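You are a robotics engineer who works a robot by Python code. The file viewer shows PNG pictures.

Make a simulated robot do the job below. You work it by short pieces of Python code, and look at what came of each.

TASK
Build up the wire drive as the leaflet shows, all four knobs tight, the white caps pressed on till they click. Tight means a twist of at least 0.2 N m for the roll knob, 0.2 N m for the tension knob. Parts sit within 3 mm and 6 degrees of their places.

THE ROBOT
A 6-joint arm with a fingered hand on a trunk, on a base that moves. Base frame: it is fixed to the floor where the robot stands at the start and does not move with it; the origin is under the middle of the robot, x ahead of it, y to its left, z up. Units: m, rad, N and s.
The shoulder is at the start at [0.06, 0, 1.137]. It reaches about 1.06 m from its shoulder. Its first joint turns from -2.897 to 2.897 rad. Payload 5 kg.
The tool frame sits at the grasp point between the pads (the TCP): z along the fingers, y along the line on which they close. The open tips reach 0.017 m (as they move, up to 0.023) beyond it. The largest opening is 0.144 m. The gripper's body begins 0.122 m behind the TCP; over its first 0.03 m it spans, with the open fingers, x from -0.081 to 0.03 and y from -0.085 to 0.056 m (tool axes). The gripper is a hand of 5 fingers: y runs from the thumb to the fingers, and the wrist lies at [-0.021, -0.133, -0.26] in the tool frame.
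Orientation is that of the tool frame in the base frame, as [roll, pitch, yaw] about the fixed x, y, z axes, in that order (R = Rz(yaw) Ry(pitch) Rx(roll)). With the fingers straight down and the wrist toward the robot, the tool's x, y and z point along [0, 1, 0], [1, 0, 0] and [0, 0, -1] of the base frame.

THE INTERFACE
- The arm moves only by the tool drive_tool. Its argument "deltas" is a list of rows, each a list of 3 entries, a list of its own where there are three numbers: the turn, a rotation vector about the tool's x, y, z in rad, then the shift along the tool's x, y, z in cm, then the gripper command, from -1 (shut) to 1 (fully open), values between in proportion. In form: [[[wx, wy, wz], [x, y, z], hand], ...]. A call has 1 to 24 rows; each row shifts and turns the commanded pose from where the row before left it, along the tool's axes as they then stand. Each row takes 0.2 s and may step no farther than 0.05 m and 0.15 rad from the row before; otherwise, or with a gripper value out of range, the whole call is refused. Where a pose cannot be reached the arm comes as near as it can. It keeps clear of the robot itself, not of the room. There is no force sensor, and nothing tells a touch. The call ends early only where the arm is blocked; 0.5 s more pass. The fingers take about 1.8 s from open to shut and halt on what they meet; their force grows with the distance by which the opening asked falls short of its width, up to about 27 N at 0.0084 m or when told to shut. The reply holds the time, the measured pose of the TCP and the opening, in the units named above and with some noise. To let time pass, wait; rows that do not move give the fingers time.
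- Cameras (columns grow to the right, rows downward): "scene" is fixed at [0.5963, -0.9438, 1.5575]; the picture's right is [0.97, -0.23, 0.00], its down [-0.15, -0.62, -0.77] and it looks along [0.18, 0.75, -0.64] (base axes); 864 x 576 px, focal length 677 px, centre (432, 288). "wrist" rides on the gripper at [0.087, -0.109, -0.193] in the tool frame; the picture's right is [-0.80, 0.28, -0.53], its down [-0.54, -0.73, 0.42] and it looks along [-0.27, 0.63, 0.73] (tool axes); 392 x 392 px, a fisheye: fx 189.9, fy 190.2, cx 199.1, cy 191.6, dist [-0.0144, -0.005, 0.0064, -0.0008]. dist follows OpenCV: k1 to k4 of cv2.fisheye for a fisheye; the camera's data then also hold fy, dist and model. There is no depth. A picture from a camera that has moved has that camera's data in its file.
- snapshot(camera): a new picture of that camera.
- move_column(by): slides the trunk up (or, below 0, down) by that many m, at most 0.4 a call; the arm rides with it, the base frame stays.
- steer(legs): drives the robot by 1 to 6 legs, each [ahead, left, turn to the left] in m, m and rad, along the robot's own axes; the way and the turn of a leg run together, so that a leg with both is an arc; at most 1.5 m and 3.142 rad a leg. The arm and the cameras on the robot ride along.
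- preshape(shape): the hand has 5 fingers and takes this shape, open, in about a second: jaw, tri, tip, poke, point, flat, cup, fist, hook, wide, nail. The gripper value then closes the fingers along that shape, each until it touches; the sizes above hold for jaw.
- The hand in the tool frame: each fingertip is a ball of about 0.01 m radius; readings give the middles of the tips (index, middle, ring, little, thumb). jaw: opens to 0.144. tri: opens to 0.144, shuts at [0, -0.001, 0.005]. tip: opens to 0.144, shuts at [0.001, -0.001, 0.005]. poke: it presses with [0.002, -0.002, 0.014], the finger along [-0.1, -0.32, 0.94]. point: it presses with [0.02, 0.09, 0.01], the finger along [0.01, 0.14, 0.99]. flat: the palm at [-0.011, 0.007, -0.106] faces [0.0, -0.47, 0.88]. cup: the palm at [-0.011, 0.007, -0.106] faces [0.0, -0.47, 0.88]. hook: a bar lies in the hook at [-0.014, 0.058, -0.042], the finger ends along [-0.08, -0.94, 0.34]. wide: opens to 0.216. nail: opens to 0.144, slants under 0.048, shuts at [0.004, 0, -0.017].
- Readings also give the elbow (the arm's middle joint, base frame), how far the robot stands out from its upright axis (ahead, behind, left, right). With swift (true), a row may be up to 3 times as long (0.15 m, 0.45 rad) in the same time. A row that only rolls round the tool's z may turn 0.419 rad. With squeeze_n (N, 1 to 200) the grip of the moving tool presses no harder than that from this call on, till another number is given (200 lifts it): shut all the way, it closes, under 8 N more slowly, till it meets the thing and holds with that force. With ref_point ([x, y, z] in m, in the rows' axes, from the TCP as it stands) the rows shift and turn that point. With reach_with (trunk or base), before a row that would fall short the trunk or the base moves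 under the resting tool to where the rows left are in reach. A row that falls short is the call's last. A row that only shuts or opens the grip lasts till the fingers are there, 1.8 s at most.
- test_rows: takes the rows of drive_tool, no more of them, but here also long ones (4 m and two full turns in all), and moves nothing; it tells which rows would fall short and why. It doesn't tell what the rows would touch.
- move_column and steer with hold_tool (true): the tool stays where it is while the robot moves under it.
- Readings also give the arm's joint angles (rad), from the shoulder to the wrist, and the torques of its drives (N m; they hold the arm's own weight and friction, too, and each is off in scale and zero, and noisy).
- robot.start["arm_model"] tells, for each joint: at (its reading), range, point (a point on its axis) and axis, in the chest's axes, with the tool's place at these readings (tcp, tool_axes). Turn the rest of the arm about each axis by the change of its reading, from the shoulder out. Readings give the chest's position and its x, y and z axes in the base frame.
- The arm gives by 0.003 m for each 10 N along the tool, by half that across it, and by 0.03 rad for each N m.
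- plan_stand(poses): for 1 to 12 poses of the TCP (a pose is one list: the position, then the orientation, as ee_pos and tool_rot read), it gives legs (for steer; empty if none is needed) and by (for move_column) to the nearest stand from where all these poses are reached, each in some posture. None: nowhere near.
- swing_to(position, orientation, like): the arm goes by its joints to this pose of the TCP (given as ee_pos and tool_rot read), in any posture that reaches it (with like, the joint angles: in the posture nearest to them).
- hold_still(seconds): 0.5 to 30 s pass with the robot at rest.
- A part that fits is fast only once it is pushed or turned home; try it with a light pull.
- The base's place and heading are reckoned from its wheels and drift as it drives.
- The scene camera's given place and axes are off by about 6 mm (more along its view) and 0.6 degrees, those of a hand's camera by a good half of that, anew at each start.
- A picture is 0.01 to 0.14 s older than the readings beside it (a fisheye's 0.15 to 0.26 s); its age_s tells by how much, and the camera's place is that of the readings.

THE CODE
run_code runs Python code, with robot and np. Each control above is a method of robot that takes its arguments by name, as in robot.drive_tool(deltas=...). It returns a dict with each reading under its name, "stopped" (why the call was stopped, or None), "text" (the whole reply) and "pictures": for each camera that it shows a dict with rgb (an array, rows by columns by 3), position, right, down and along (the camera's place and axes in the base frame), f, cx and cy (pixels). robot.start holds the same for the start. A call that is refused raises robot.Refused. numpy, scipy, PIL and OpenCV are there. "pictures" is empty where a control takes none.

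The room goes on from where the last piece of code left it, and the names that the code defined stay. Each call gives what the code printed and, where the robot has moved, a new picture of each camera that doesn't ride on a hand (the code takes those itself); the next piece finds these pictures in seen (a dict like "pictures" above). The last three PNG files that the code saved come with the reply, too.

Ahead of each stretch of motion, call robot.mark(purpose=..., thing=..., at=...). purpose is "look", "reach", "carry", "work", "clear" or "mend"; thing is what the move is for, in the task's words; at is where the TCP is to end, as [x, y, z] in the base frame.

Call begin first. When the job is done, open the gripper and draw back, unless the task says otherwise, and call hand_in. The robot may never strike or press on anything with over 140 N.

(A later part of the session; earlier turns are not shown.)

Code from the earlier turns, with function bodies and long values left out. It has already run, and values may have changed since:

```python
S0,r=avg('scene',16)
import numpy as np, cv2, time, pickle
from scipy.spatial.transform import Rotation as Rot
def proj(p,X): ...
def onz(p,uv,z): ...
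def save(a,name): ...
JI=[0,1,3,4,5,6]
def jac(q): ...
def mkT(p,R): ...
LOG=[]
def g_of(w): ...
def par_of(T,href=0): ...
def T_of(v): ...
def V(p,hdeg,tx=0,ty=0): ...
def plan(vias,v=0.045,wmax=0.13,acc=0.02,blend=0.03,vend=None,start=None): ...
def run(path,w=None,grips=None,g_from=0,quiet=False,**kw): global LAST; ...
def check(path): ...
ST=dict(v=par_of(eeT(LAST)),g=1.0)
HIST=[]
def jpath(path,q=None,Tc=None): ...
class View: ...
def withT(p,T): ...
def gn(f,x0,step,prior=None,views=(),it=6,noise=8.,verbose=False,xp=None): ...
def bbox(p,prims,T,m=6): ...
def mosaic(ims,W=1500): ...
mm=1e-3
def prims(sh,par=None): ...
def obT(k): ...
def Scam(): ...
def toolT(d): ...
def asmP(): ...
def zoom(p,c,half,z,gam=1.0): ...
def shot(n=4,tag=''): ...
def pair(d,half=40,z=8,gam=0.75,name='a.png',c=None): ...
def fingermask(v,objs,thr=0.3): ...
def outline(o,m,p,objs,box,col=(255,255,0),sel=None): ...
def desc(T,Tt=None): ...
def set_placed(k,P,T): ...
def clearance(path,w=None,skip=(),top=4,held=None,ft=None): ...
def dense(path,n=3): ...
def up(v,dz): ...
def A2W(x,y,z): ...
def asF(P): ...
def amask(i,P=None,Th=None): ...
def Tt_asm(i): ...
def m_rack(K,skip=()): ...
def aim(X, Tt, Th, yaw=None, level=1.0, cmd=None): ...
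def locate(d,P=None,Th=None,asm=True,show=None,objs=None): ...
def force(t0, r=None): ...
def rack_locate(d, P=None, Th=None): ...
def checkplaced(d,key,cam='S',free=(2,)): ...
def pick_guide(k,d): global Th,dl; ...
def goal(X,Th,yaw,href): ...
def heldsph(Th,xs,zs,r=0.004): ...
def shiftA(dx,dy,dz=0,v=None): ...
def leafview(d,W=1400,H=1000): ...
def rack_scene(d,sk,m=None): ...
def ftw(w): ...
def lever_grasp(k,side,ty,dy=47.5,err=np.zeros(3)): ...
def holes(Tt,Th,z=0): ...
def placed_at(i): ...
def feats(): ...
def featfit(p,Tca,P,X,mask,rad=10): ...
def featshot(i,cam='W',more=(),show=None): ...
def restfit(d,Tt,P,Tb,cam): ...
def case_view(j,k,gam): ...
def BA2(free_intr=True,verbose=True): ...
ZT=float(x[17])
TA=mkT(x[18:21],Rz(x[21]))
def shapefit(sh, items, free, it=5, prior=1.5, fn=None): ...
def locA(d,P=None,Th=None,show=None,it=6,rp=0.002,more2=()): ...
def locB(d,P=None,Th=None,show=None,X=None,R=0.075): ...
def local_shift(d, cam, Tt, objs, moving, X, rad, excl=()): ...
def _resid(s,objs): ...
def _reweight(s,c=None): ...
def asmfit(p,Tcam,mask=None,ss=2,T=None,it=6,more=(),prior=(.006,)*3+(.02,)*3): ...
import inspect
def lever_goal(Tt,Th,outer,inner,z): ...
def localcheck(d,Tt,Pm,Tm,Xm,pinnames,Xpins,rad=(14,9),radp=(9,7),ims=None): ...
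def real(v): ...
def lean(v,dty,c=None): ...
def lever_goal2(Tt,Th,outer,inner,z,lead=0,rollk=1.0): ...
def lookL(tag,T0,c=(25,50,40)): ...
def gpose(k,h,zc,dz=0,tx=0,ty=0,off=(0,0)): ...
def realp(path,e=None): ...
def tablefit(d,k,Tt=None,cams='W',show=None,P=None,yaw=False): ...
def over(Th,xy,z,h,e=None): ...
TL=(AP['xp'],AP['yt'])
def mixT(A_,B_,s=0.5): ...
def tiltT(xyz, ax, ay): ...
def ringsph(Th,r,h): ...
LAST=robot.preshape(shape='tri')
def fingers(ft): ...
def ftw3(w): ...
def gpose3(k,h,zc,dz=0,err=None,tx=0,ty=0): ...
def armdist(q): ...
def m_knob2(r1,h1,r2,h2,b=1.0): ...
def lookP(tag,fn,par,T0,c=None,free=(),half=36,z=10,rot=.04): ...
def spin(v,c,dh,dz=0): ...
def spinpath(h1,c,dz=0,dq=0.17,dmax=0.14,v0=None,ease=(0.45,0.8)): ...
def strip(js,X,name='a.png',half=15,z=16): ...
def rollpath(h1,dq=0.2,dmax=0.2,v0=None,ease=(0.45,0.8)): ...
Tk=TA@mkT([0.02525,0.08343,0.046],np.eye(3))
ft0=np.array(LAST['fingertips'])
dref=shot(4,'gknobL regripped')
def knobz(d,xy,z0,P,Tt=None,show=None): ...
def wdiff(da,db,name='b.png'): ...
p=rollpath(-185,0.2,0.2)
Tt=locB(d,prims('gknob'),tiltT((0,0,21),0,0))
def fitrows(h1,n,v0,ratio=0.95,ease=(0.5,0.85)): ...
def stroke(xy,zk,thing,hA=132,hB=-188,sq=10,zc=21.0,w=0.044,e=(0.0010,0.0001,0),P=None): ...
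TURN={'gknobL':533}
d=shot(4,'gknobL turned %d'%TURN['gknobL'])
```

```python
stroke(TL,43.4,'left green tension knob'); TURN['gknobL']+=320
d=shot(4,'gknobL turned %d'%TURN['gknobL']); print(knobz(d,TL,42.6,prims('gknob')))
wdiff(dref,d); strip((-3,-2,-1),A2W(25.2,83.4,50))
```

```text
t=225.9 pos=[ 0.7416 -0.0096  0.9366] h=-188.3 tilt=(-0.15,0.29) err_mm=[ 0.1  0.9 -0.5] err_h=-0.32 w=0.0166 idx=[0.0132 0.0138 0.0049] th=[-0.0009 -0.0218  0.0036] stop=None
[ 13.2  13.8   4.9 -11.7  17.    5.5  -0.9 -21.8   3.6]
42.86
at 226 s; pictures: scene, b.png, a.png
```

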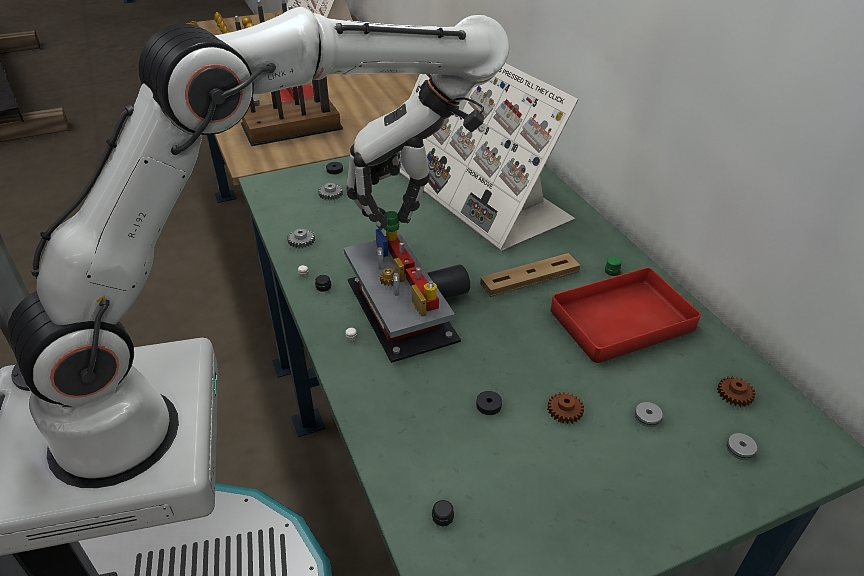

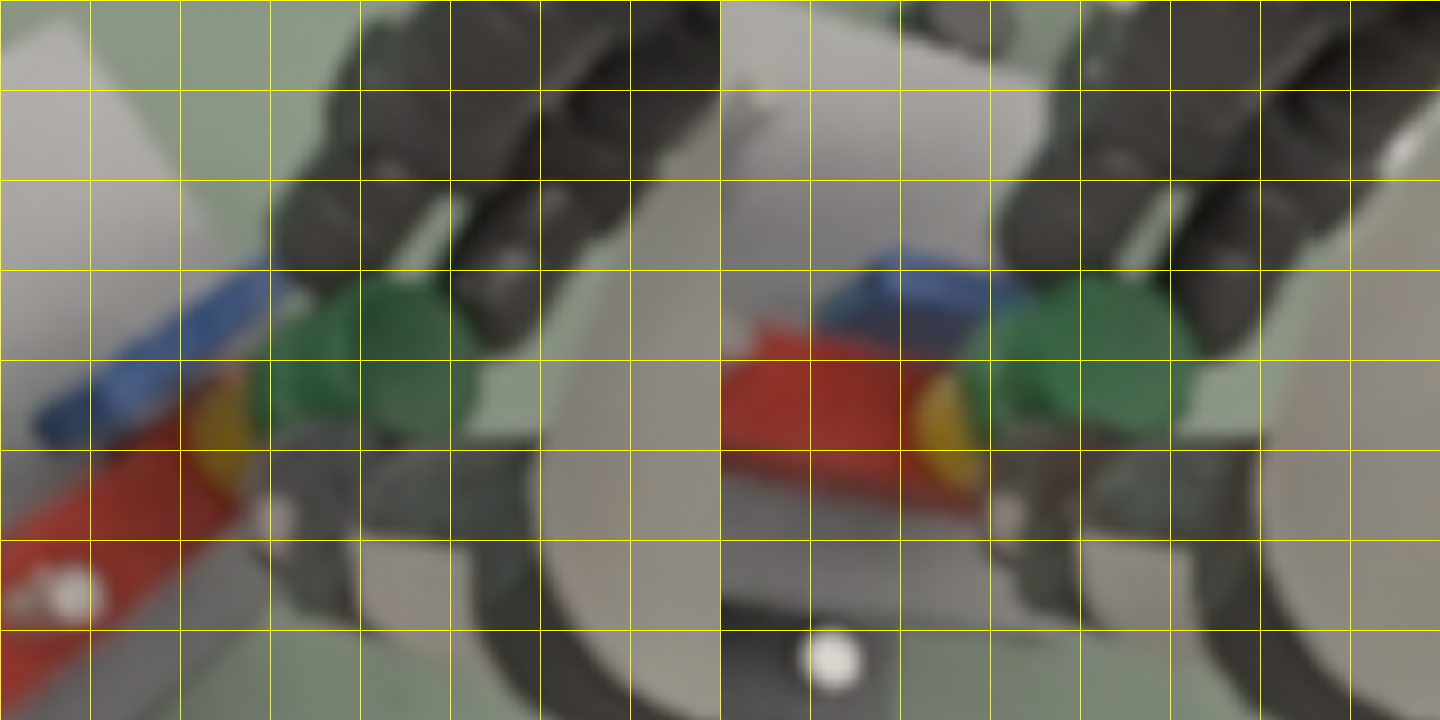

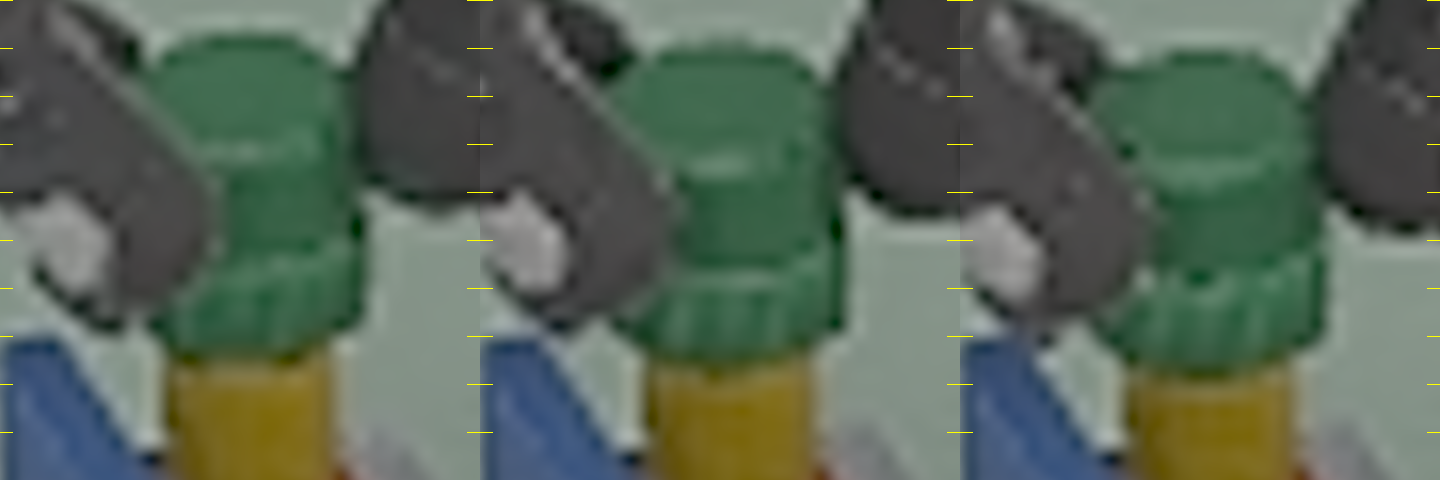

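```python
stroke(TL,42.3,'left green tension knob'); TURN['gknobL']+=320
d=shot(4,'gknobL turned %d'%TURN['gknobL']); print(knobz(d,TL,41.8,prims('gknob')))
wdiff(dref,d); strip((-3,-2,-1),A2W(25.2,83.4,50))
```

```text
t=237.8 pos=[ 0.7419 -0.0108  0.9362] h=-188.4 tilt=(-0.03,0.86) err_mm=[ 0.4 -0.3  0.2] err_h=-0.43 w=0.0167 idx=[0.0118 0.0142 0.0051] th=[-0.0013 -0.022   0.0043] stop=None
[ 11.8  14.2   5.1 -12.8  16.6   4.6  -1.3 -22.    4.3]
41.61
at 238 s; pictures: scene, b.png, a.png
```

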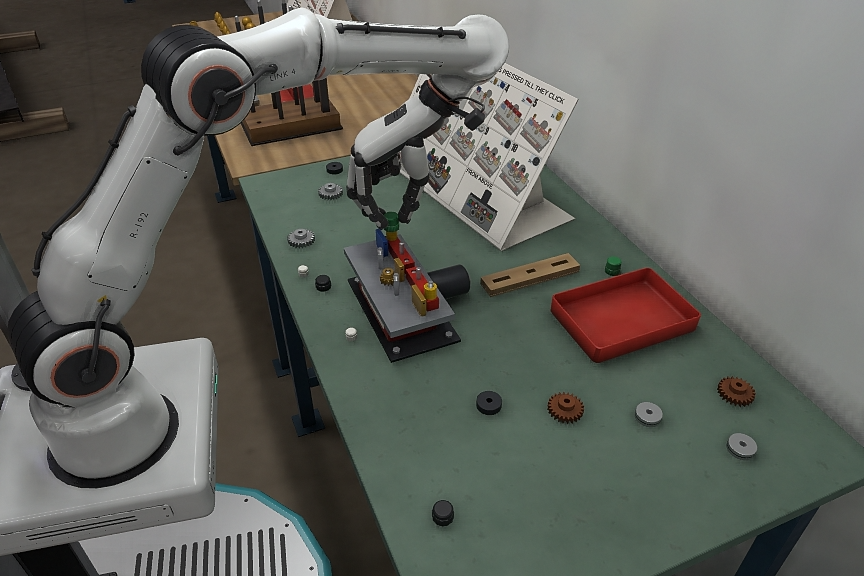

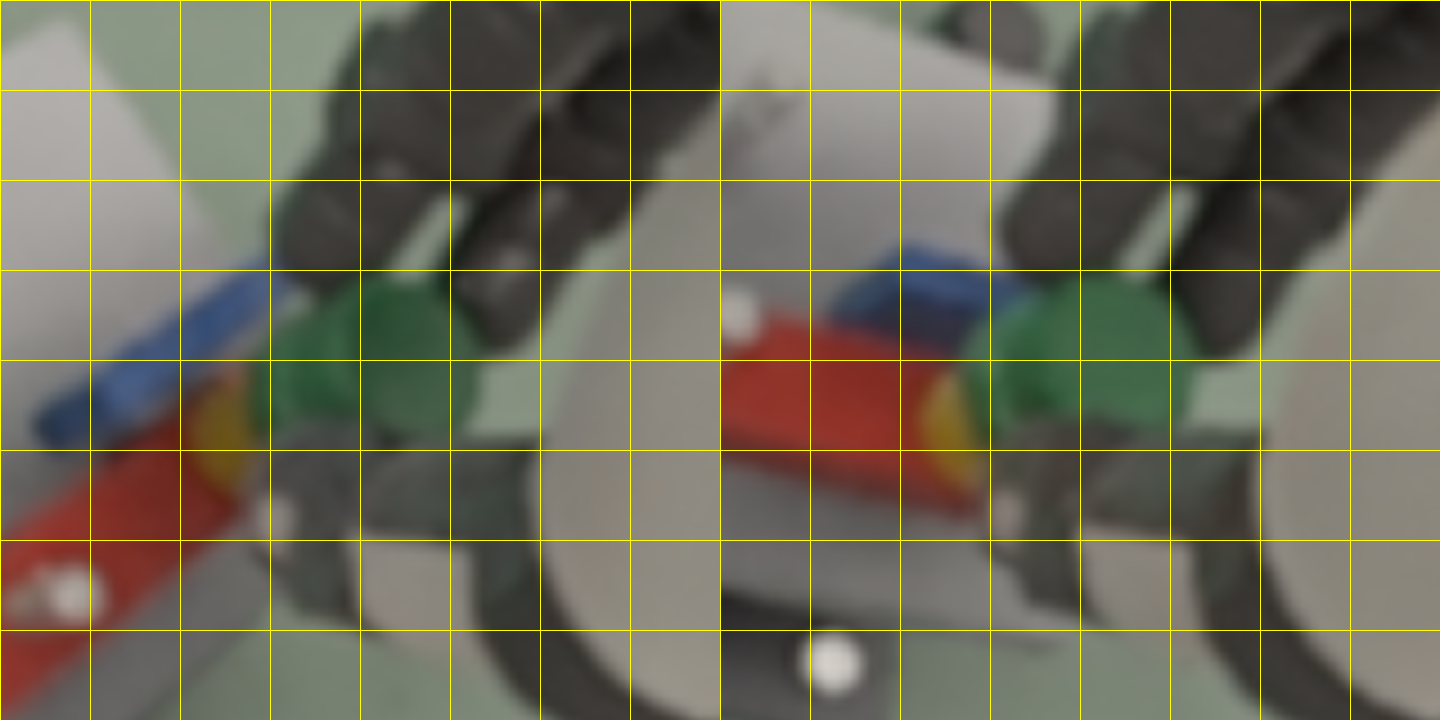

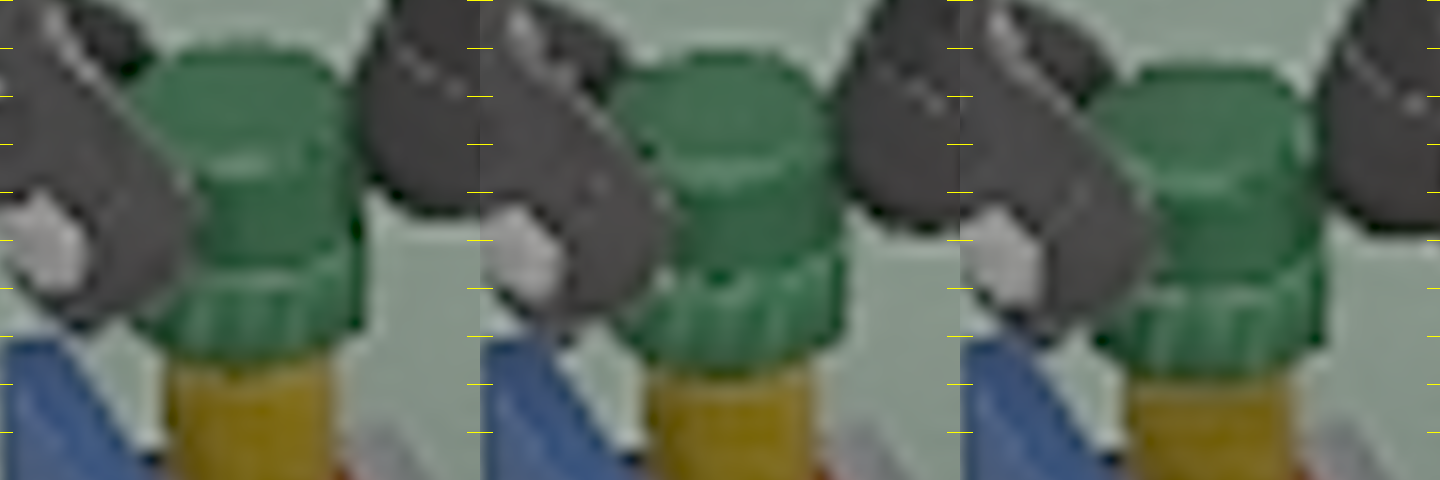

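```python
stroke(TL,41.2,'left green tension knob'); TURN['gknobL']+=320
d=shot(4,'gknobL turned %d'%TURN['gknobL']); print(knobz(d,TL,40.6,prims('gknob')))
wdiff(dref,d); strip((-3,-2,-1),A2W(25.2,83.4,50))
```

```text
t=249.5 pos=[ 0.7418 -0.0121  0.9351] h=-188.5 tilt=(-0.26,0.29) err_mm=[ 0.3 -1.6  0.2] err_h=-0.55 w=0.0140 idx=[0.0132 0.0122 0.0043] th=[ 0.0023 -0.0222  0.004 ] stop=None
[ 13.2  12.2   4.3 -13.4  16.6   6.4   2.3 -22.2   4. ]
41.39
at 250 s; pictures: scene, b.png, a.png
```

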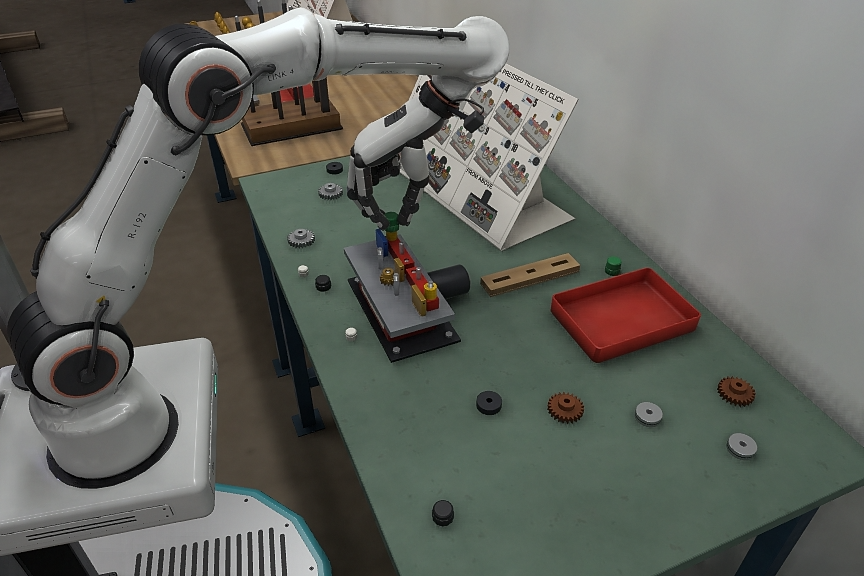

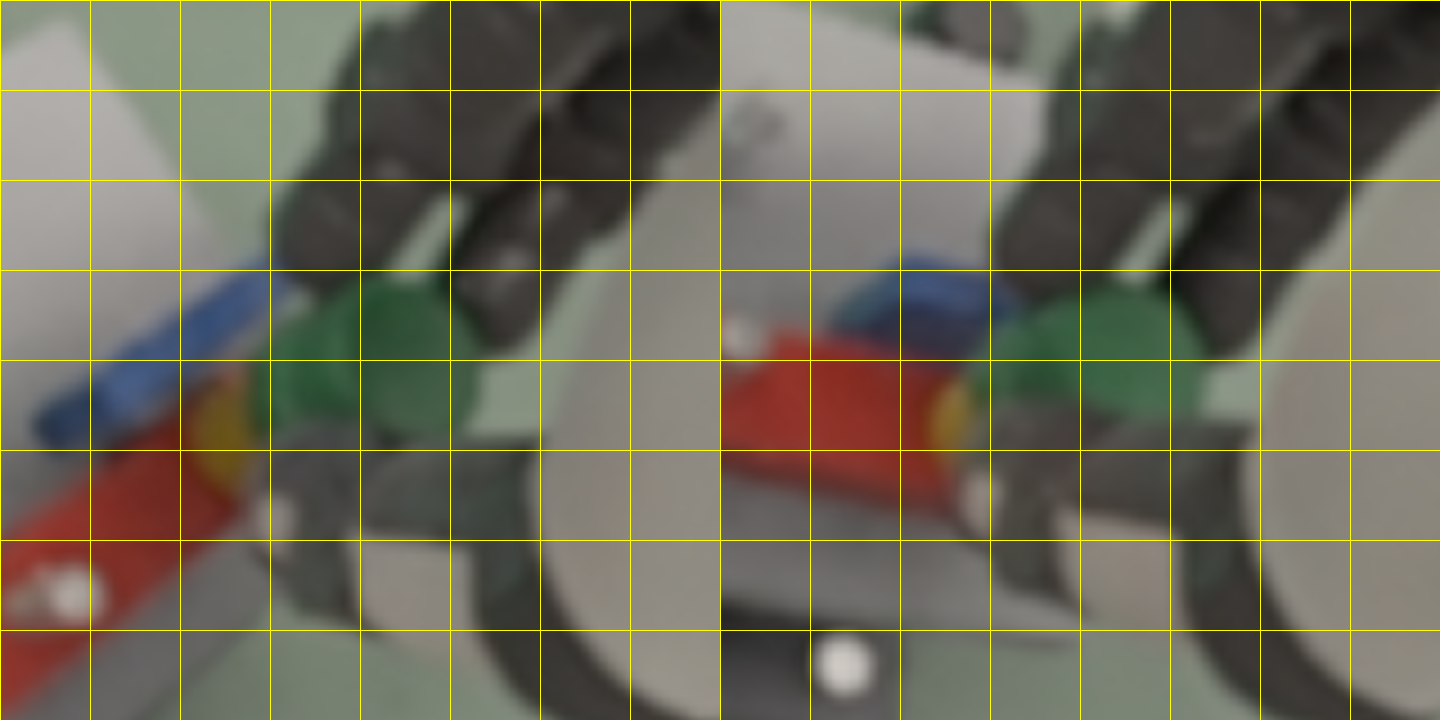

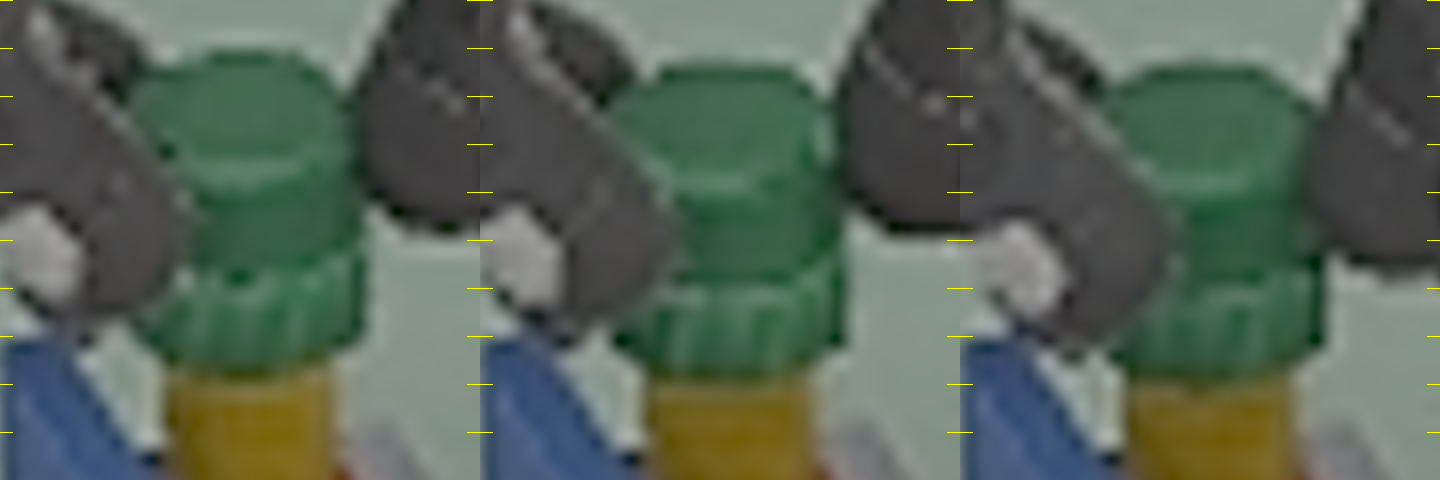

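```python
ids=[i for i,x in enumerate(LOG) if x['tag'].startswith('gknobL turned') and x['cmd'][3]<-3]
uv=proj(withT(S0,Scam()),A2W(25.2,83.4,50)); u0=int(round(uv[0])); v0=int(round(uv[1]))
for i in ids:
    im=LOG[i]['S']['rgb'].astype(float); Y=im@np.array([.299,.587,.114])
    col=Y[v0-18:v0-8,u0-1:u0+3].mean(1); bg=col[:2].mean(); fg=col[-1]; top=((col-fg)/(bg-fg)).sum()
    rb=(im[...,0]-im[...,2])[v0+3:v0+15,u0-1:u0+3].mean(1); bot=((rb[-1]-rb)/(rb[-1]-rb[0])).sum()
    print(LOG[i]['tag'],'top %.2f bottom %.2f'%(top,bot),LOG[i]['rd']['joint torques'],np.round(np.array(LOG[i]['rd']['fingertips'])[[0,1,4],0]*1000,1))
strip(ids[-4:],A2W(25.2,83.4,46),half=12,z=15)
Tt=locB(d,prims('gknob'),tiltT((0,0,21),0,0)); print(desc(np.linalg.inv(Tt)@TA@mkT([0.02525,0.08343,0.0414],np.eye(3))))
Tt2=locB(LOG[ids[-2]],prims('gknob'),tiltT((0,0,21),0,0)); print(desc(np.linalg.inv(Tt2)@TA@mkT([0.02525,0.08343,0.0416],np.eye(3))))
```

```text
gknobL turned 220 top 4.70 bottom 4.51 [-2.82, -27.13, -0.27, -9.14, 1.13, 1.73, 0.11] [ 12.6 -12.2  -0.7]
gknobL turned 533 top 5.09 bottom 4.46 [-3.89, -31.3, -0.24, -11.39, 2.23, 2.73, 0.09] [ 12.3 -12.   -1. ]
gknobL turned 853 top 5.62 bottom 4.88 [-2.55, -31.22, -0.11, -11.67, 1.7, 2.43, 0.16] [ 13.6 -12.   -1.3]
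gknobL turned 1173 top 6.26 bottom 5.52 [-3.1, -31.03, -0.26, -12.03, 1.83, 2.75, 0.23] [ 13.2 -11.7  -0.9]
gknobL turned 1493 top 6.88 bottom 6.13 [-4.15, -30.38, -0.23, -10.15, 2.1, 3.36, 0.33] [ 11.8 -12.8  -1.3]
gknobL turned 1813 top 6.82 bottom 6.31 [-4.72, -29.36, -0.08, -11.44, 2.76, 2.26, -0.04] [ 13.2 -13.4   2.3]
vs cmd (mm,mrad): vis [ 0.2 -2.1  1.2  9.6 -1.3  1.4] ee [ 0.3 -1.6  0.2 -9.6 -4.6  5. ] cam [ 1.5 -1.3  1.2 -6.5 -3.9  5.1]
inner shift [0.16 0.31] tool moves by [-0.25 -0.25 -0.  ] n 2023
tool xyz [-2.62 -0.76 21.96] tilt(axis in tool x,y) [0.1 0.1] yaw -162.5
vs cmd (mm,mrad): vis [ 2.2 -1.2  0.6  6.3 -0.5 -1.6] ee [ 0.4 -0.3  0.2 -7.6 -0.6 15. ] cam [ 1.2 -0.1  0.1 -6.  -1.9 15.8]
inner shift [-0.43 -1.12] tool moves by [ 0.92  0.77 -0.05] n 2074
tool xyz [-0.22  2.19 22.27] tilt(axis in tool x,y) [-0.1  0. ] yaw -162.3
at 250 s; pictures: a.png
```

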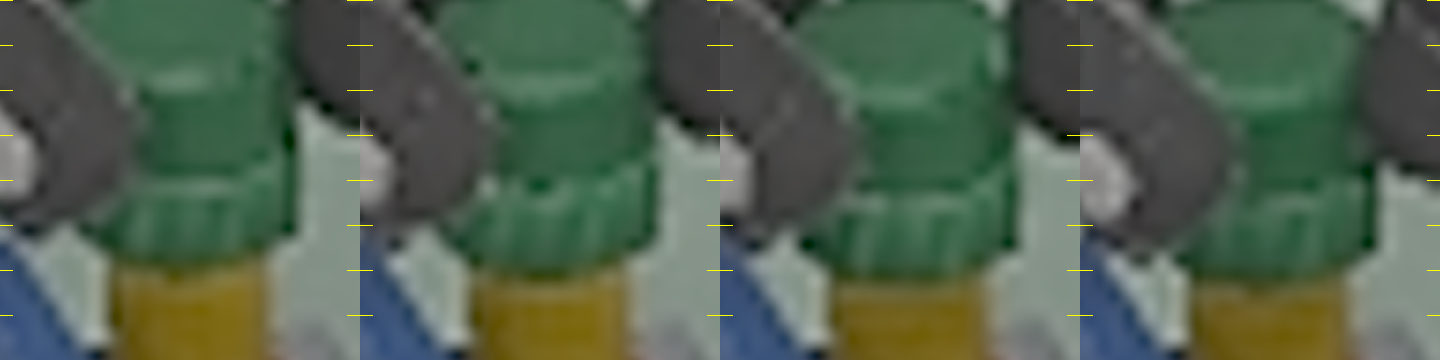

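```python
def wrench(rd,t0):
    q=np.array(rd['joint angles']); T,J=jac(q); dt=(np.array(rd['joint torques'])-np.array(t0))[JI]
    Wr=-np.linalg.solve(J.T,dt); R=T[:3,:3]; return np.r_[R.T@Wr[:3],R.T@Wr[3:]]
tm=np.mean([LOG[i]['rd']['joint torques'] for i in ids[1:-1]],0)
for i in ids[1:]: print(LOG[i]['tag'],np.round(wrench(LOG[i]['rd'],tm),2))
for h in (-188,-150,-100,-60,-20,60,100,130):
    q=jpath(rollpath(h))[-1][:7]; T,J=jac(q); R=T[:3,:3]; A_=np.linalg.inv(J.T); print(h,'Mz per joint torque',np.round((R.T@A_[3:])[2],2))
print(len(HIST),[ (np.round(np.degrees(h['v'][3])),h['g']>-1,h['rd']['joint torques']) for h in HIST[-10:]])
```

```text
gknobL turned 533 [ 0.2  -1.64 -0.56 -0.57  0.33 -0.1 ]
gknobL turned 853 [-1.04  1.17 -0.01 -0.12  0.24 -0.09]
gknobL turned 1173 [ 1.35  3.24  1.31  0.61 -0.44  0.16]
gknobL turned 1493 [-0.46 -2.82 -0.77  0.03 -0.15  0.03]
gknobL turned 1813 [ 4.35  0.67 -4.26 -0.36  0.22 -0.22]
-188 Mz per joint torque [ 0.2  -0.17  0.26  0.89 -0.66  1.21]
-150 Mz per joint torque [ 0.21  0.06 -0.09  0.48  0.04  0.81]
-100 Mz per joint torque [ 0.15  0.29 -0.43 -0.05  0.72  0.26]
-60 Mz per joint torque [ 0.03  0.36 -0.46 -0.09  0.81  0.33]
-20 Mz per joint torque [-0.2   0.3  -0.32 -0.36  0.88  0.72]
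60 Mz per joint torque [-0.21 -0.29  0.31 -0.21 -0.8   1.51]
100 Mz per joint torque [ 0.02 -0.36  0.46  0.45 -0.82  0.98]
130 Mz per joint torque [ 0.13 -0.32  0.46  0.64 -0.79  0.99]
118 [(np.float64(-80.0), False, [-1.77, -26.59, -0.14, -9.65, -1.7, 2.25, -0.13]), (np.float64(-185.0), False, [-3.89, -31.3, -0.24, -11.39, 2.23, 2.73, 0.09]), (np.float64(132.0), True, [-2.65, -27.1, -0.3, -11.37, 1.76, 1.97, 0.3]), (np.float64(-188.0), False, [-2.55, -31.22, -0.11, -11.67, 1.7, 2.43, 0.16]), (np.float64(132.0), True, [-2.32, -26.72, -0.25, -11.29, 1.92, 1.84, 0.25]), (np.float64(-188.0), False, [-3.1, -31.03, -0.26, -12.03, 1.83, 2.75, 0.23]), (np.float64(132.0), True, [-2.64, -26.35, -0.25, -11.85, 1.75, 2.04, 0.29]), (np.float64(-188.0), False, [-4.15, -30.38, -0.23, -10.15, 2.1, 3.36, 0.33]), (np.float64(132.0), True, [-2.52, -25.81, -0.29, -11.47, 1.83, 2.05, 0.29]), (np.float64(-188.0), False, [-4.72, -29.36, -0.08, -11.44, 2.76, 2.26, -0.04])]
at 250 s; pictures: none, as the robot has not moved
```

```python
tA=np.array(LAST['joint torques']); vb=V(A2W(TL[0],TL[1],41.4+21.5)-np.array([0.001,0.0001,0]),-188)
robot.mark(purpose='reach',thing='left green tension knob',at=vb[:3].tolist())
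p=rollpath(-105,0.45,0.38,vb); run([ST['v'].copy(),vb]+p,w=0.038,squeeze_n=24)
robot.mark(purpose='work',thing='left green tension knob',at=vb[:3].tolist())
run([ST['v'].copy()]+rollpath(-160,0.16,0.16),w=0,squeeze_n=24); print(np.array(LAST['fingertips'])[[0,1,4]].ravel()*1000)
d1=shot(4,'gknobL tighten 1'); wdiff(dref,d1); strip((-2,-1),A2W(25.2,83.4,46),half=14,z=16)
```

```text
t=252.7 pos=[ 0.7424 -0.0099  0.9358] h=-105.1 tilt=(0.15,0.06) err_mm=[0.9 0.6 0.2] err_h=-0.07 w=0.0372 idx=[0.0126 0.0293 0.0061] th=[-0.0002 -0.0304  0.0054] stop=None
t=255.8 pos=[ 0.7414 -0.0102  0.9351] h=-159.7 tilt=(0.09,0.17) err_mm=[-0.1  0.3 -0.5] err_h=0.33 w=0.0135 idx=[0.0128 0.0128 0.0052] th=[-0.0077 -0.0201  0.0034] stop=None
[ 12.8  12.8   5.2 -13.6  14.    4.6  -7.7 -20.1   3.4]
at 256 s; pictures: scene, b.png, a.png
```

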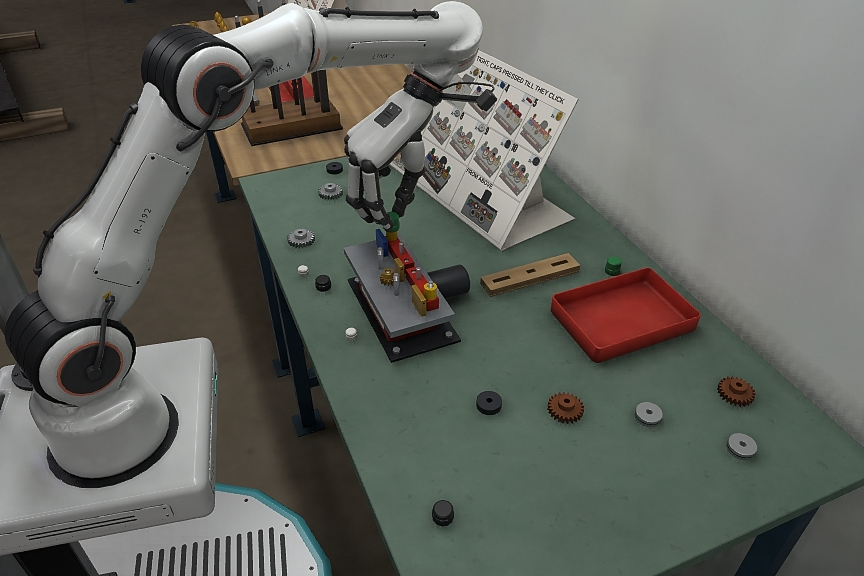

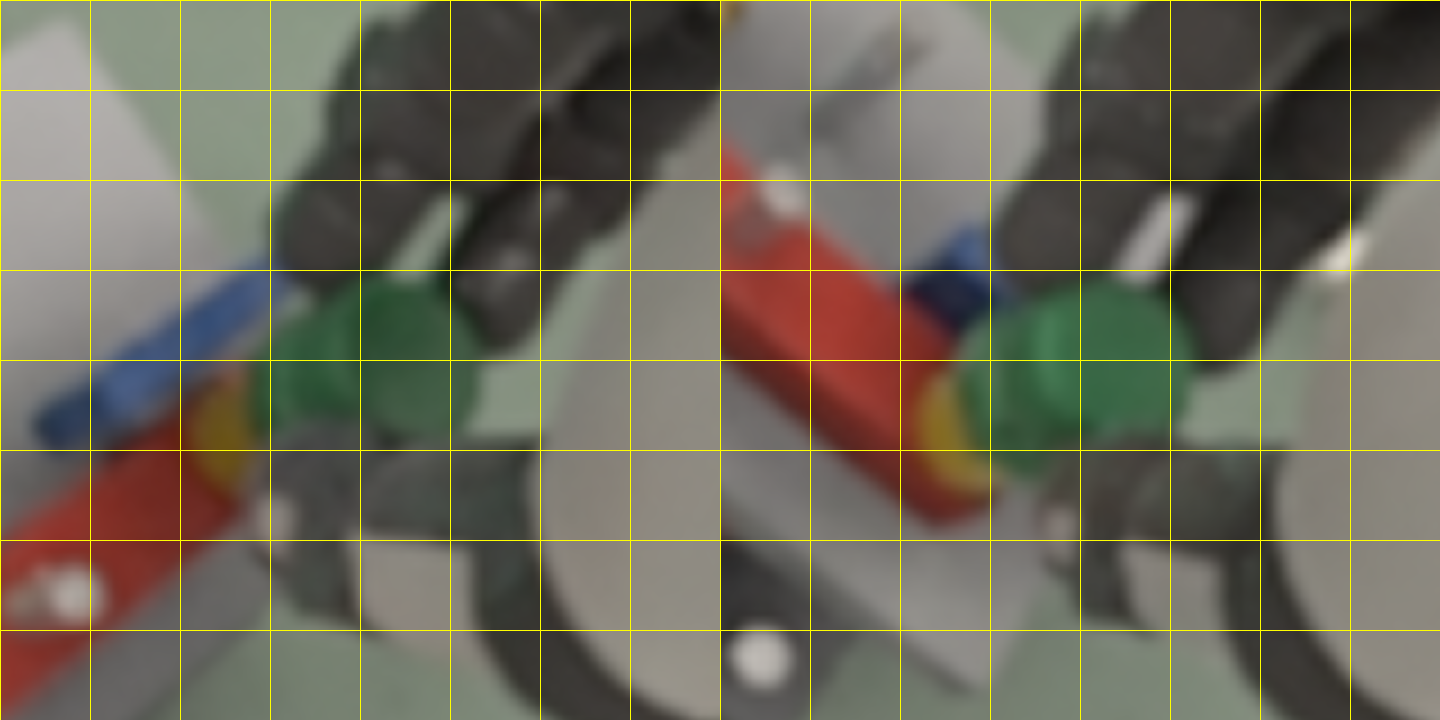

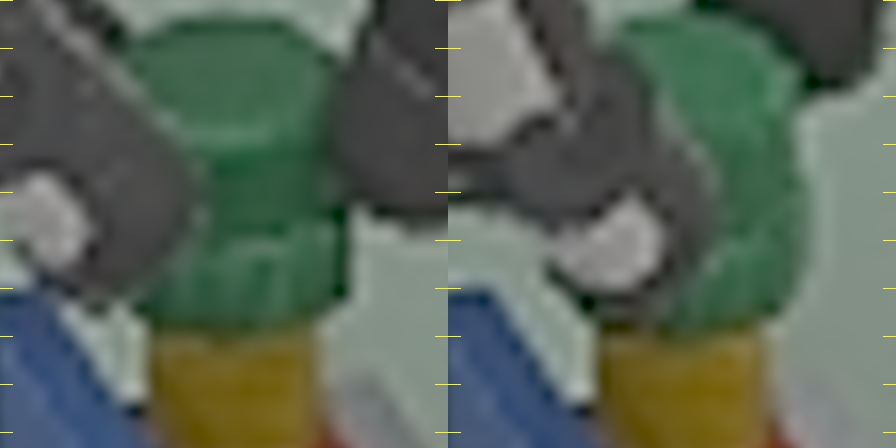

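```python
rdA=dict(LAST)
robot.mark(purpose='clear',thing='left green tension knob',at=ST['v'][:3].tolist())
run([ST['v'].copy()]*2,w=0.042); print(np.array(LAST['fingertips'])[[0,1,4]].ravel()*1000)
d2=shot(4,'gknobL let go')
print('wrench before release',np.round(wrench(rdA,LAST['joint torques']),2))
Pk=prims('gknob'); Tk0=tiltT((0,0,21.5),0,0)
Ta=locA(d1,Pk,Tk0,rp=0.03); Tb=locA(d2,Pk,Tk0,rp=0.03); D=np.linalg.inv(Tb)@Ta
print('loaded vs free: mm',np.round(D[:3,3]*1000,2),'mrad',np.round(Rot.from_matrix(D[:3,:3]).as_rotvec()*1000,1))
print(knobz(d2,TL,41.4,Pk)); strip((-3,-2,-1),A2W(25.2,83.4,46),half=14,z=16)
```

```text
t=257.6 pos=[ 0.7414 -0.01    0.9352] h=-160.1 tilt=(-0.03,0.06) err_mm=[-0.1  0.5 -0.4] err_h=-0.13 w=0.0438 idx=[0.0128 0.0313 0.0047] th=[-0.0004 -0.0322  0.0039] stop=None
[ 12.8  31.3   4.7 -12.8  30.7   5.5  -0.4 -32.2   3.9]
wrench before release [ 0.99 -5.74 -2.11 -1.31  0.32 -0.5 ]
vs cmd (mm,mrad): vis [-0.3 -0.1 -1.1 18.  -1.5  2.6] ee [-0.1  0.3 -0.5  5.7  1.6  3. ] cam [ 1.1  1.1 -0.3  6.5  0.2  1. ]
vs cmd (mm,mrad): vis [ 0.   0.4  0.  -0.9  0.1 -1.5] ee [-0.1  0.5 -0.4 -2.3 -0.6  1. ] cam [ 0.9  1.2 -0.  -4.  -0.   1.6]
loaded vs free: mm [0.35 0.47 1.13] mrad [ -1.7   4.2 -18.9]
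41.61
at 258 s; pictures: scene, a.png
```

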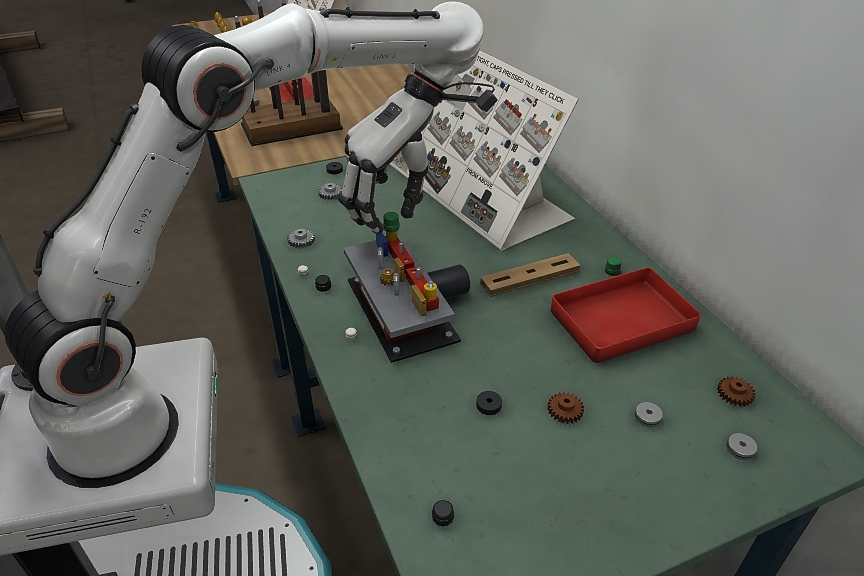

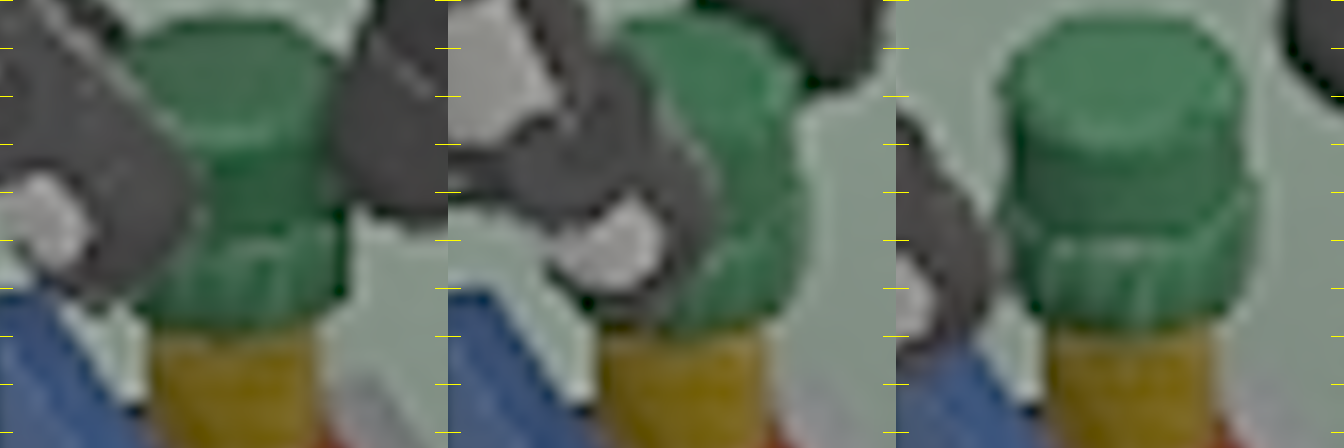

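```python
set_placed('gknobL',prims('gknob'),mkT([TL[0]*mm,TL[1]*mm,0.0413],np.eye(3)))
x=LOG[-1]; ps=withT(x['S'],Scam())
tray=[('b','tray',1.108,-0.193,0,0.032,0.215,0.165,np.radians(9.5))]
o,m_=zoom(x['S'],(626,305),80,7,0.8); C=np.linalg.inv(Scam())
outline(o,m_,x['S'],[(tray,C@mkT([0,0,ZT],np.eye(3))),(prims('gknob'),C@obT('gknobR'))],(545,224,708,387)); save(o,'a.png')
```

```text
at 258 s; pictures: a.png
```

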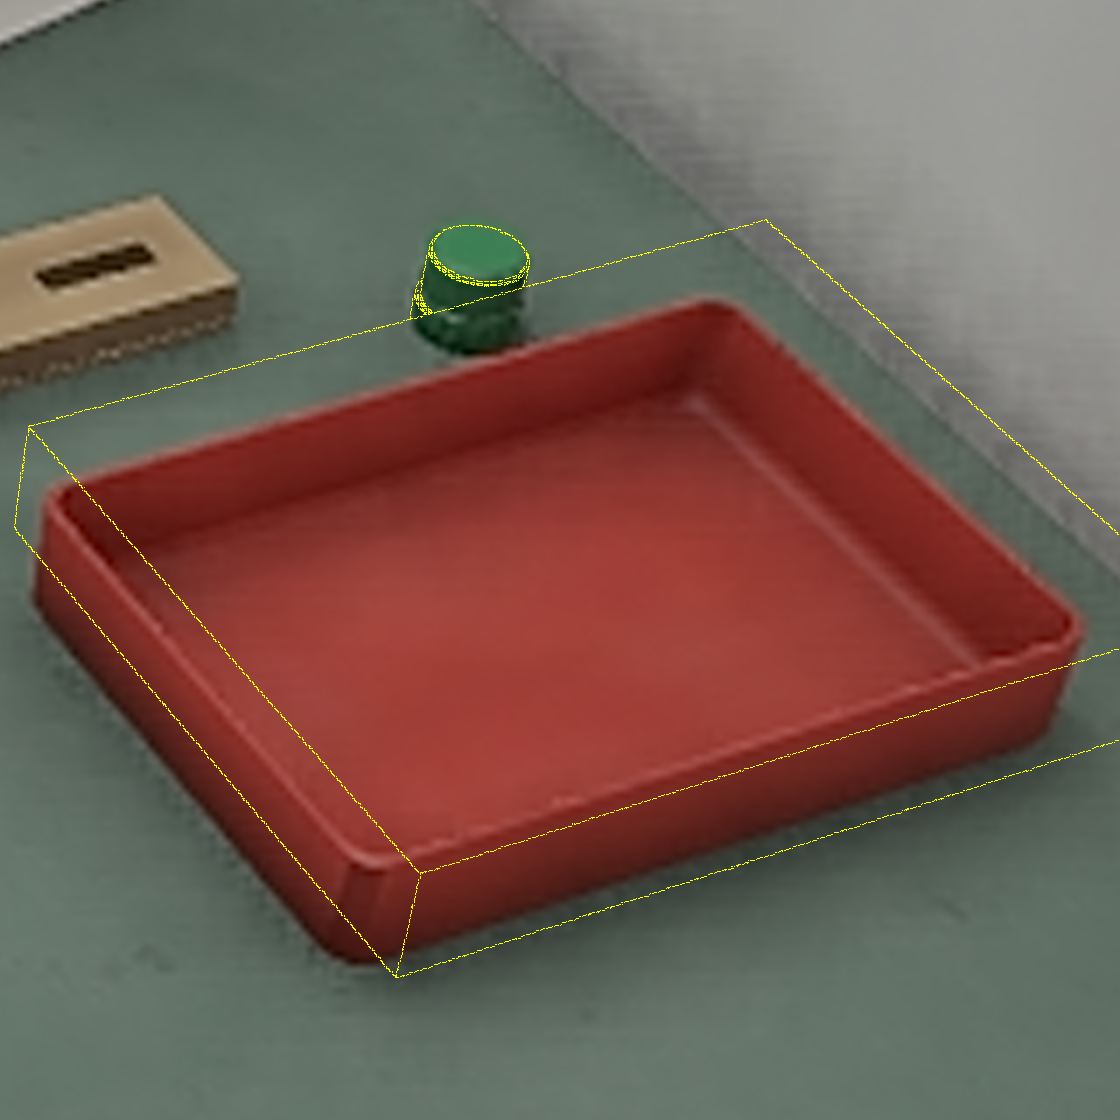

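```python
Z=lambda a,b:(546+(a-3)/7,225+(b-3)/7)
edge=[onz(ps,Z(*q),ZT) for q in ((490,20),(700,215),(1100,555))]; print(np.round(edge,3))
rim=[onz(ps,Z(*q),ZT+0.031) for q in ((35,485),(728,290),(1098,637),(365,878))]; print(np.round(rim,3))
src=inspect.getsource(clearance) if False else open('lib9.py').read()
c_=np.mean(rim,0); e1=rim[1]-rim[0]+rim[2]-rim[3]; e2=rim[0]-rim[3]+rim[1]-rim[2]
TRAY=('b','tray',float(c_[0]),float(c_[1]),0,0.032,float(np.linalg.norm(e1)/2),float(np.linalg.norm(e2)/2),float(np.arctan2(e1[1],e1[0]))); print(TRAY)
e=edge[2]-edge[0]; ang=float(np.arctan2(e[1],e[0])+np.pi/2); cw=edge[1]+0.05*np.array([np.cos(ang),np.sin(ang),0]); WALL=('b','wall',float(cw[0]),float(cw[1]),0,1.5,0.1,3.0,ang); print(WALL)
src=src.replace("[('b','tray',1.108,-0.193,0,0.032,0.215,0.165,np.radians(9.5))]","[TRAY,WALL]"); i0=src.index('def clearance'); i1=src.index('def dense'); exec(src[i0:i1],globals())
for h in (-10,0,10,20,30): print(h,[c[:3] for c in clearance(realp([gpose3('gknobR',h,0.0175)]),ft=ftw3(0.036),top=4,skip=('gknobR','table'))])
```

```text
[[ 1.197  0.047  0.805]
 [ 1.212 -0.05   0.805]
 [ 1.242 -0.199  0.805]]
[[ 0.983 -0.149  0.836]
 [ 1.178 -0.117  0.836]
 [ 1.199 -0.255  0.836]
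 [ 1.004 -0.29   0.836]]
('b', 'tray', 1.091022676766095, -0.20301897764273963, 0, 0.032, 0.19823212756981093, 0.1408154068175373, 0.1678187689226745)
('b', 'wall', 1.260732892910339, -0.041482516682215545, 0, 1.5, 0.1, 3.0, 0.18065341965339043)
-10 [('leaflet', 10.3, 'cam'), ('tray', 12.7, 'F_m1'), ('wall', 14.5, 'palm'), ('rack', 17.4, 'F_t1')]
0 [('wall', 14.6, 'palm'), ('tray', 18.0, 'F_m1'), ('rack', 18.8, 'F_t1'), ('leaflet', 31.8, 'cam')]
10 [('wall', 16.1, 'palm'), ('rack', 22.1, 'F_t1'), ('tray', 23.8, 'F_m1'), ('leaflet', 53.7, 'cam')]
20 [('wall', 18.9, 'palm'), ('tray', 26.4, 'F_t1'), ('rack', 26.7, 'F_t1'), ('leaflet', 75.7, 'cam')]
30 [('wall', 12.6, 'palm'), ('tray', 19.8, 'F_t1'), ('rack', 32.0, 'F_t1'), ('leaflet', 97.4, 'cam')]
at 258 s; pictures: none, as the robot has not moved
```

```python
hov=gpose3('gknobR',20,0.0175,0.045,err=(0.001,0,-0.001))
v1=up(ST['v'],0.034); v1[3]+=np.radians(4); v2=V([0.90,-0.04,0.975],-45); v3=V([1.09,-0.075,0.925],14)
path=plan([v1,v2,v3,hov],v=0.045,wmax=0.145,acc=0.018,blend=[0.02,0.06,0.04]); print(len(path))
D=realp(dense(path)); print(clearance(D[:15],ft=ftw3(0.042),top=3)); print(clearance(D[12:],ft=ftw3(0.04),top=5))
J=jpath(path); print(J[:,7].all(),np.abs(np.diff(J[:,:7],axis=0)).max(0).round(2),min(armdist(q[:7])[0] for q in J)); print(check(path)[:150])
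```

```text
25
[('gknobLk2', 6.9, 'F_t0', 0), ('gknobLk3', 7.6, 'F_t0', 1), ('gknobLk1', 9.1, 'F_t0', 0)]
[('wall', 19.5, 'palm', 63), ('gknobLk3', 21.1, 'F_m0', 0), ('gknobLk2', 22.0, 'F_m0', 0), ('gknobLk1', 35.1, 'F_mn', 0), ('gknobR', 35.5, 'F_i0', 63)]
False [0.34 1.45 0.   1.06 1.05 0.37 4.81] 0.202
would fall short: row 2, 3, 4, 5 (row 2: joint 5 at its end (1 is at the shoulder); short by 0.006 m and 0.017 rad; another posture of the arm reaches
at 258 s; pictures: scene
```

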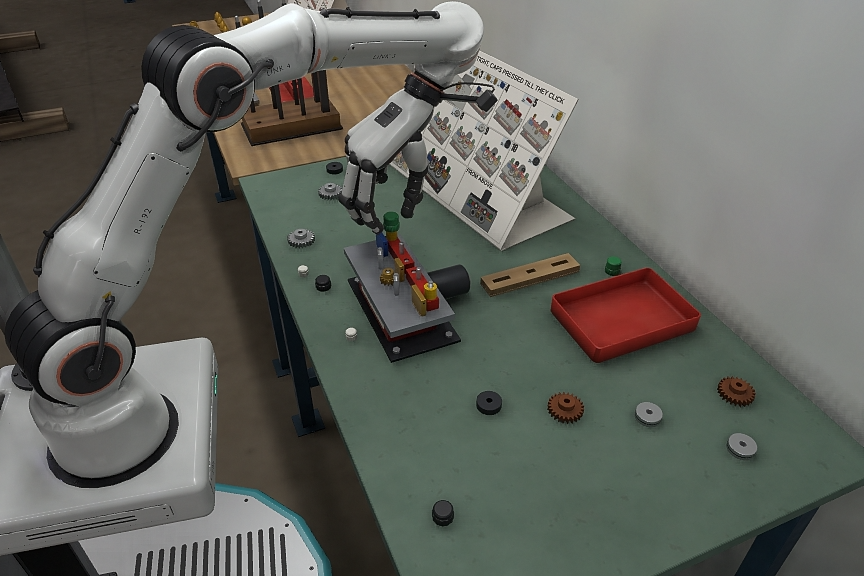

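```python
s0=ST['v'].copy()
v0=up(s0,0.006); v0[3]=np.radians(-130); v1=up(s0,0.034); v1[3]=np.radians(-95); v2=V([0.88,-0.04,0.975],-40); v3=V([1.09,-0.075,0.925],14)
path=plan([v0,v1,v2,v3,hov],v=0.047,wmax=0.148,acc=0.022,blend=[0.03,0.025,0.06,0.04]); print(len(path))
D=realp(dense(path)); print(clearance(D[:30],ft=ftw3(0.042),top=3)); print(clearance(D[24:],ft=ftw3(0.04),top=5))
J=jpath(path); print(J[:,7].all(),J[:,5].max(),np.abs(np.diff(J[:,:7],axis=0)).max(0).round(2),min(armdist(q[:7])[0] for q in J)); print(check(path)[:150])
```

```text
24
[('gknobLk2', 6.6, 'F_t0', 11), ('gknobLk3', 7.2, 'F_t0', 12), ('gknobLk1', 9.1, 'F_t0', 0)]
[('wall', 19.5, 'palm', 48), ('gknobLk3', 19.7, 'F_t0', 0), ('gknobLk2', 20.2, 'F_t0', 0), ('gknobLk1', 32.0, 'F_t0', 0), ('gknobR', 35.5, 'F_i0', 48)]
True 2.667977049319443 [0.06 0.14 0.   0.18 0.18 0.15 0.3 ] 0.202
every row is in reach
fingertips at the last pose, as now bent (base frame): [[1.154, -0.057, 0.868], [1.162, -0.081, 0.868], [1.131, -0.116, 0.953],
at 258 s; pictures: scene
```

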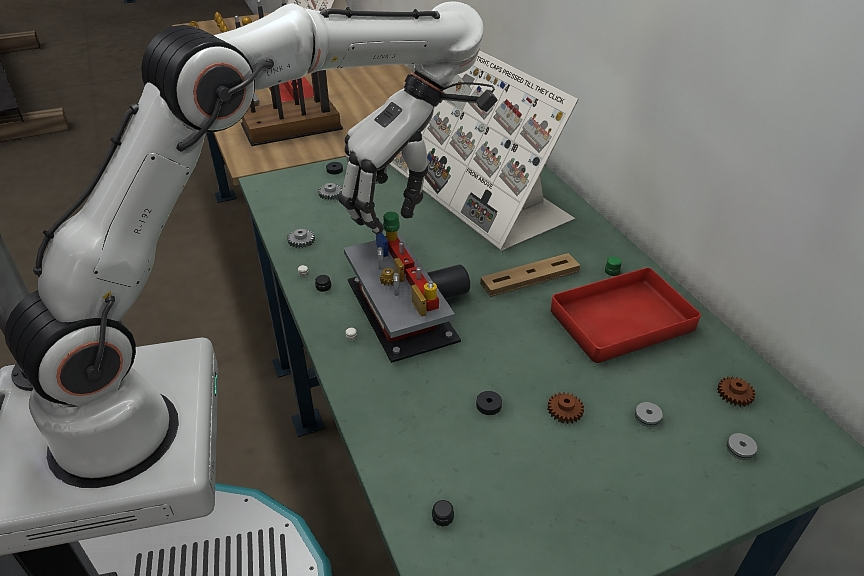

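```python
robot.mark(purpose='reach',thing='right green tension knob',at=hov[:3].tolist())
run(path,grips=[ST['g']]*12+[g_of(0.036)]*12)
d=shot(4,'over gknobR'); show=[]; e_=np.array([0.001,0,-0.001]); Tq=mkT(T_of(d['cmd'])[:3,3]+e_,T_of(d['cmd'])[:3,:3])
print(np.round((par_of(toolT(d),ST['v'][3])-ST['v'])*1000,1))
o=tablefit(d,'gknobR',Tq,cams='WS',show=show); save(mosaic(show),'b.png'); pair(d,half=70,z=5,c=obT('gknobR')[:3,3]+[0,0,0.035]);
```

```text
t=262.8 pos=[ 1.1288 -0.0796  0.8714] h=19.8 tilt=(0.15,0.06) err_mm=[ 0.7 -0.  -1.1] err_h=-0.16 w=0.0346 idx=[0.0123 0.0285 0.0058] th=[ 0.0001 -0.0295  0.0042] stop=None
[ 0.5 -0.6  0.1 -3.8 -0.2 -1.6]
gknobR W [ 1.1329 -0.0759] moved [2.7 4.1] e 2.0
gknobR S [ 1.1299 -0.0803] moved [-0.2 -0.3] e 4.2
at 263 s; pictures: scene, b.png, a.png
```

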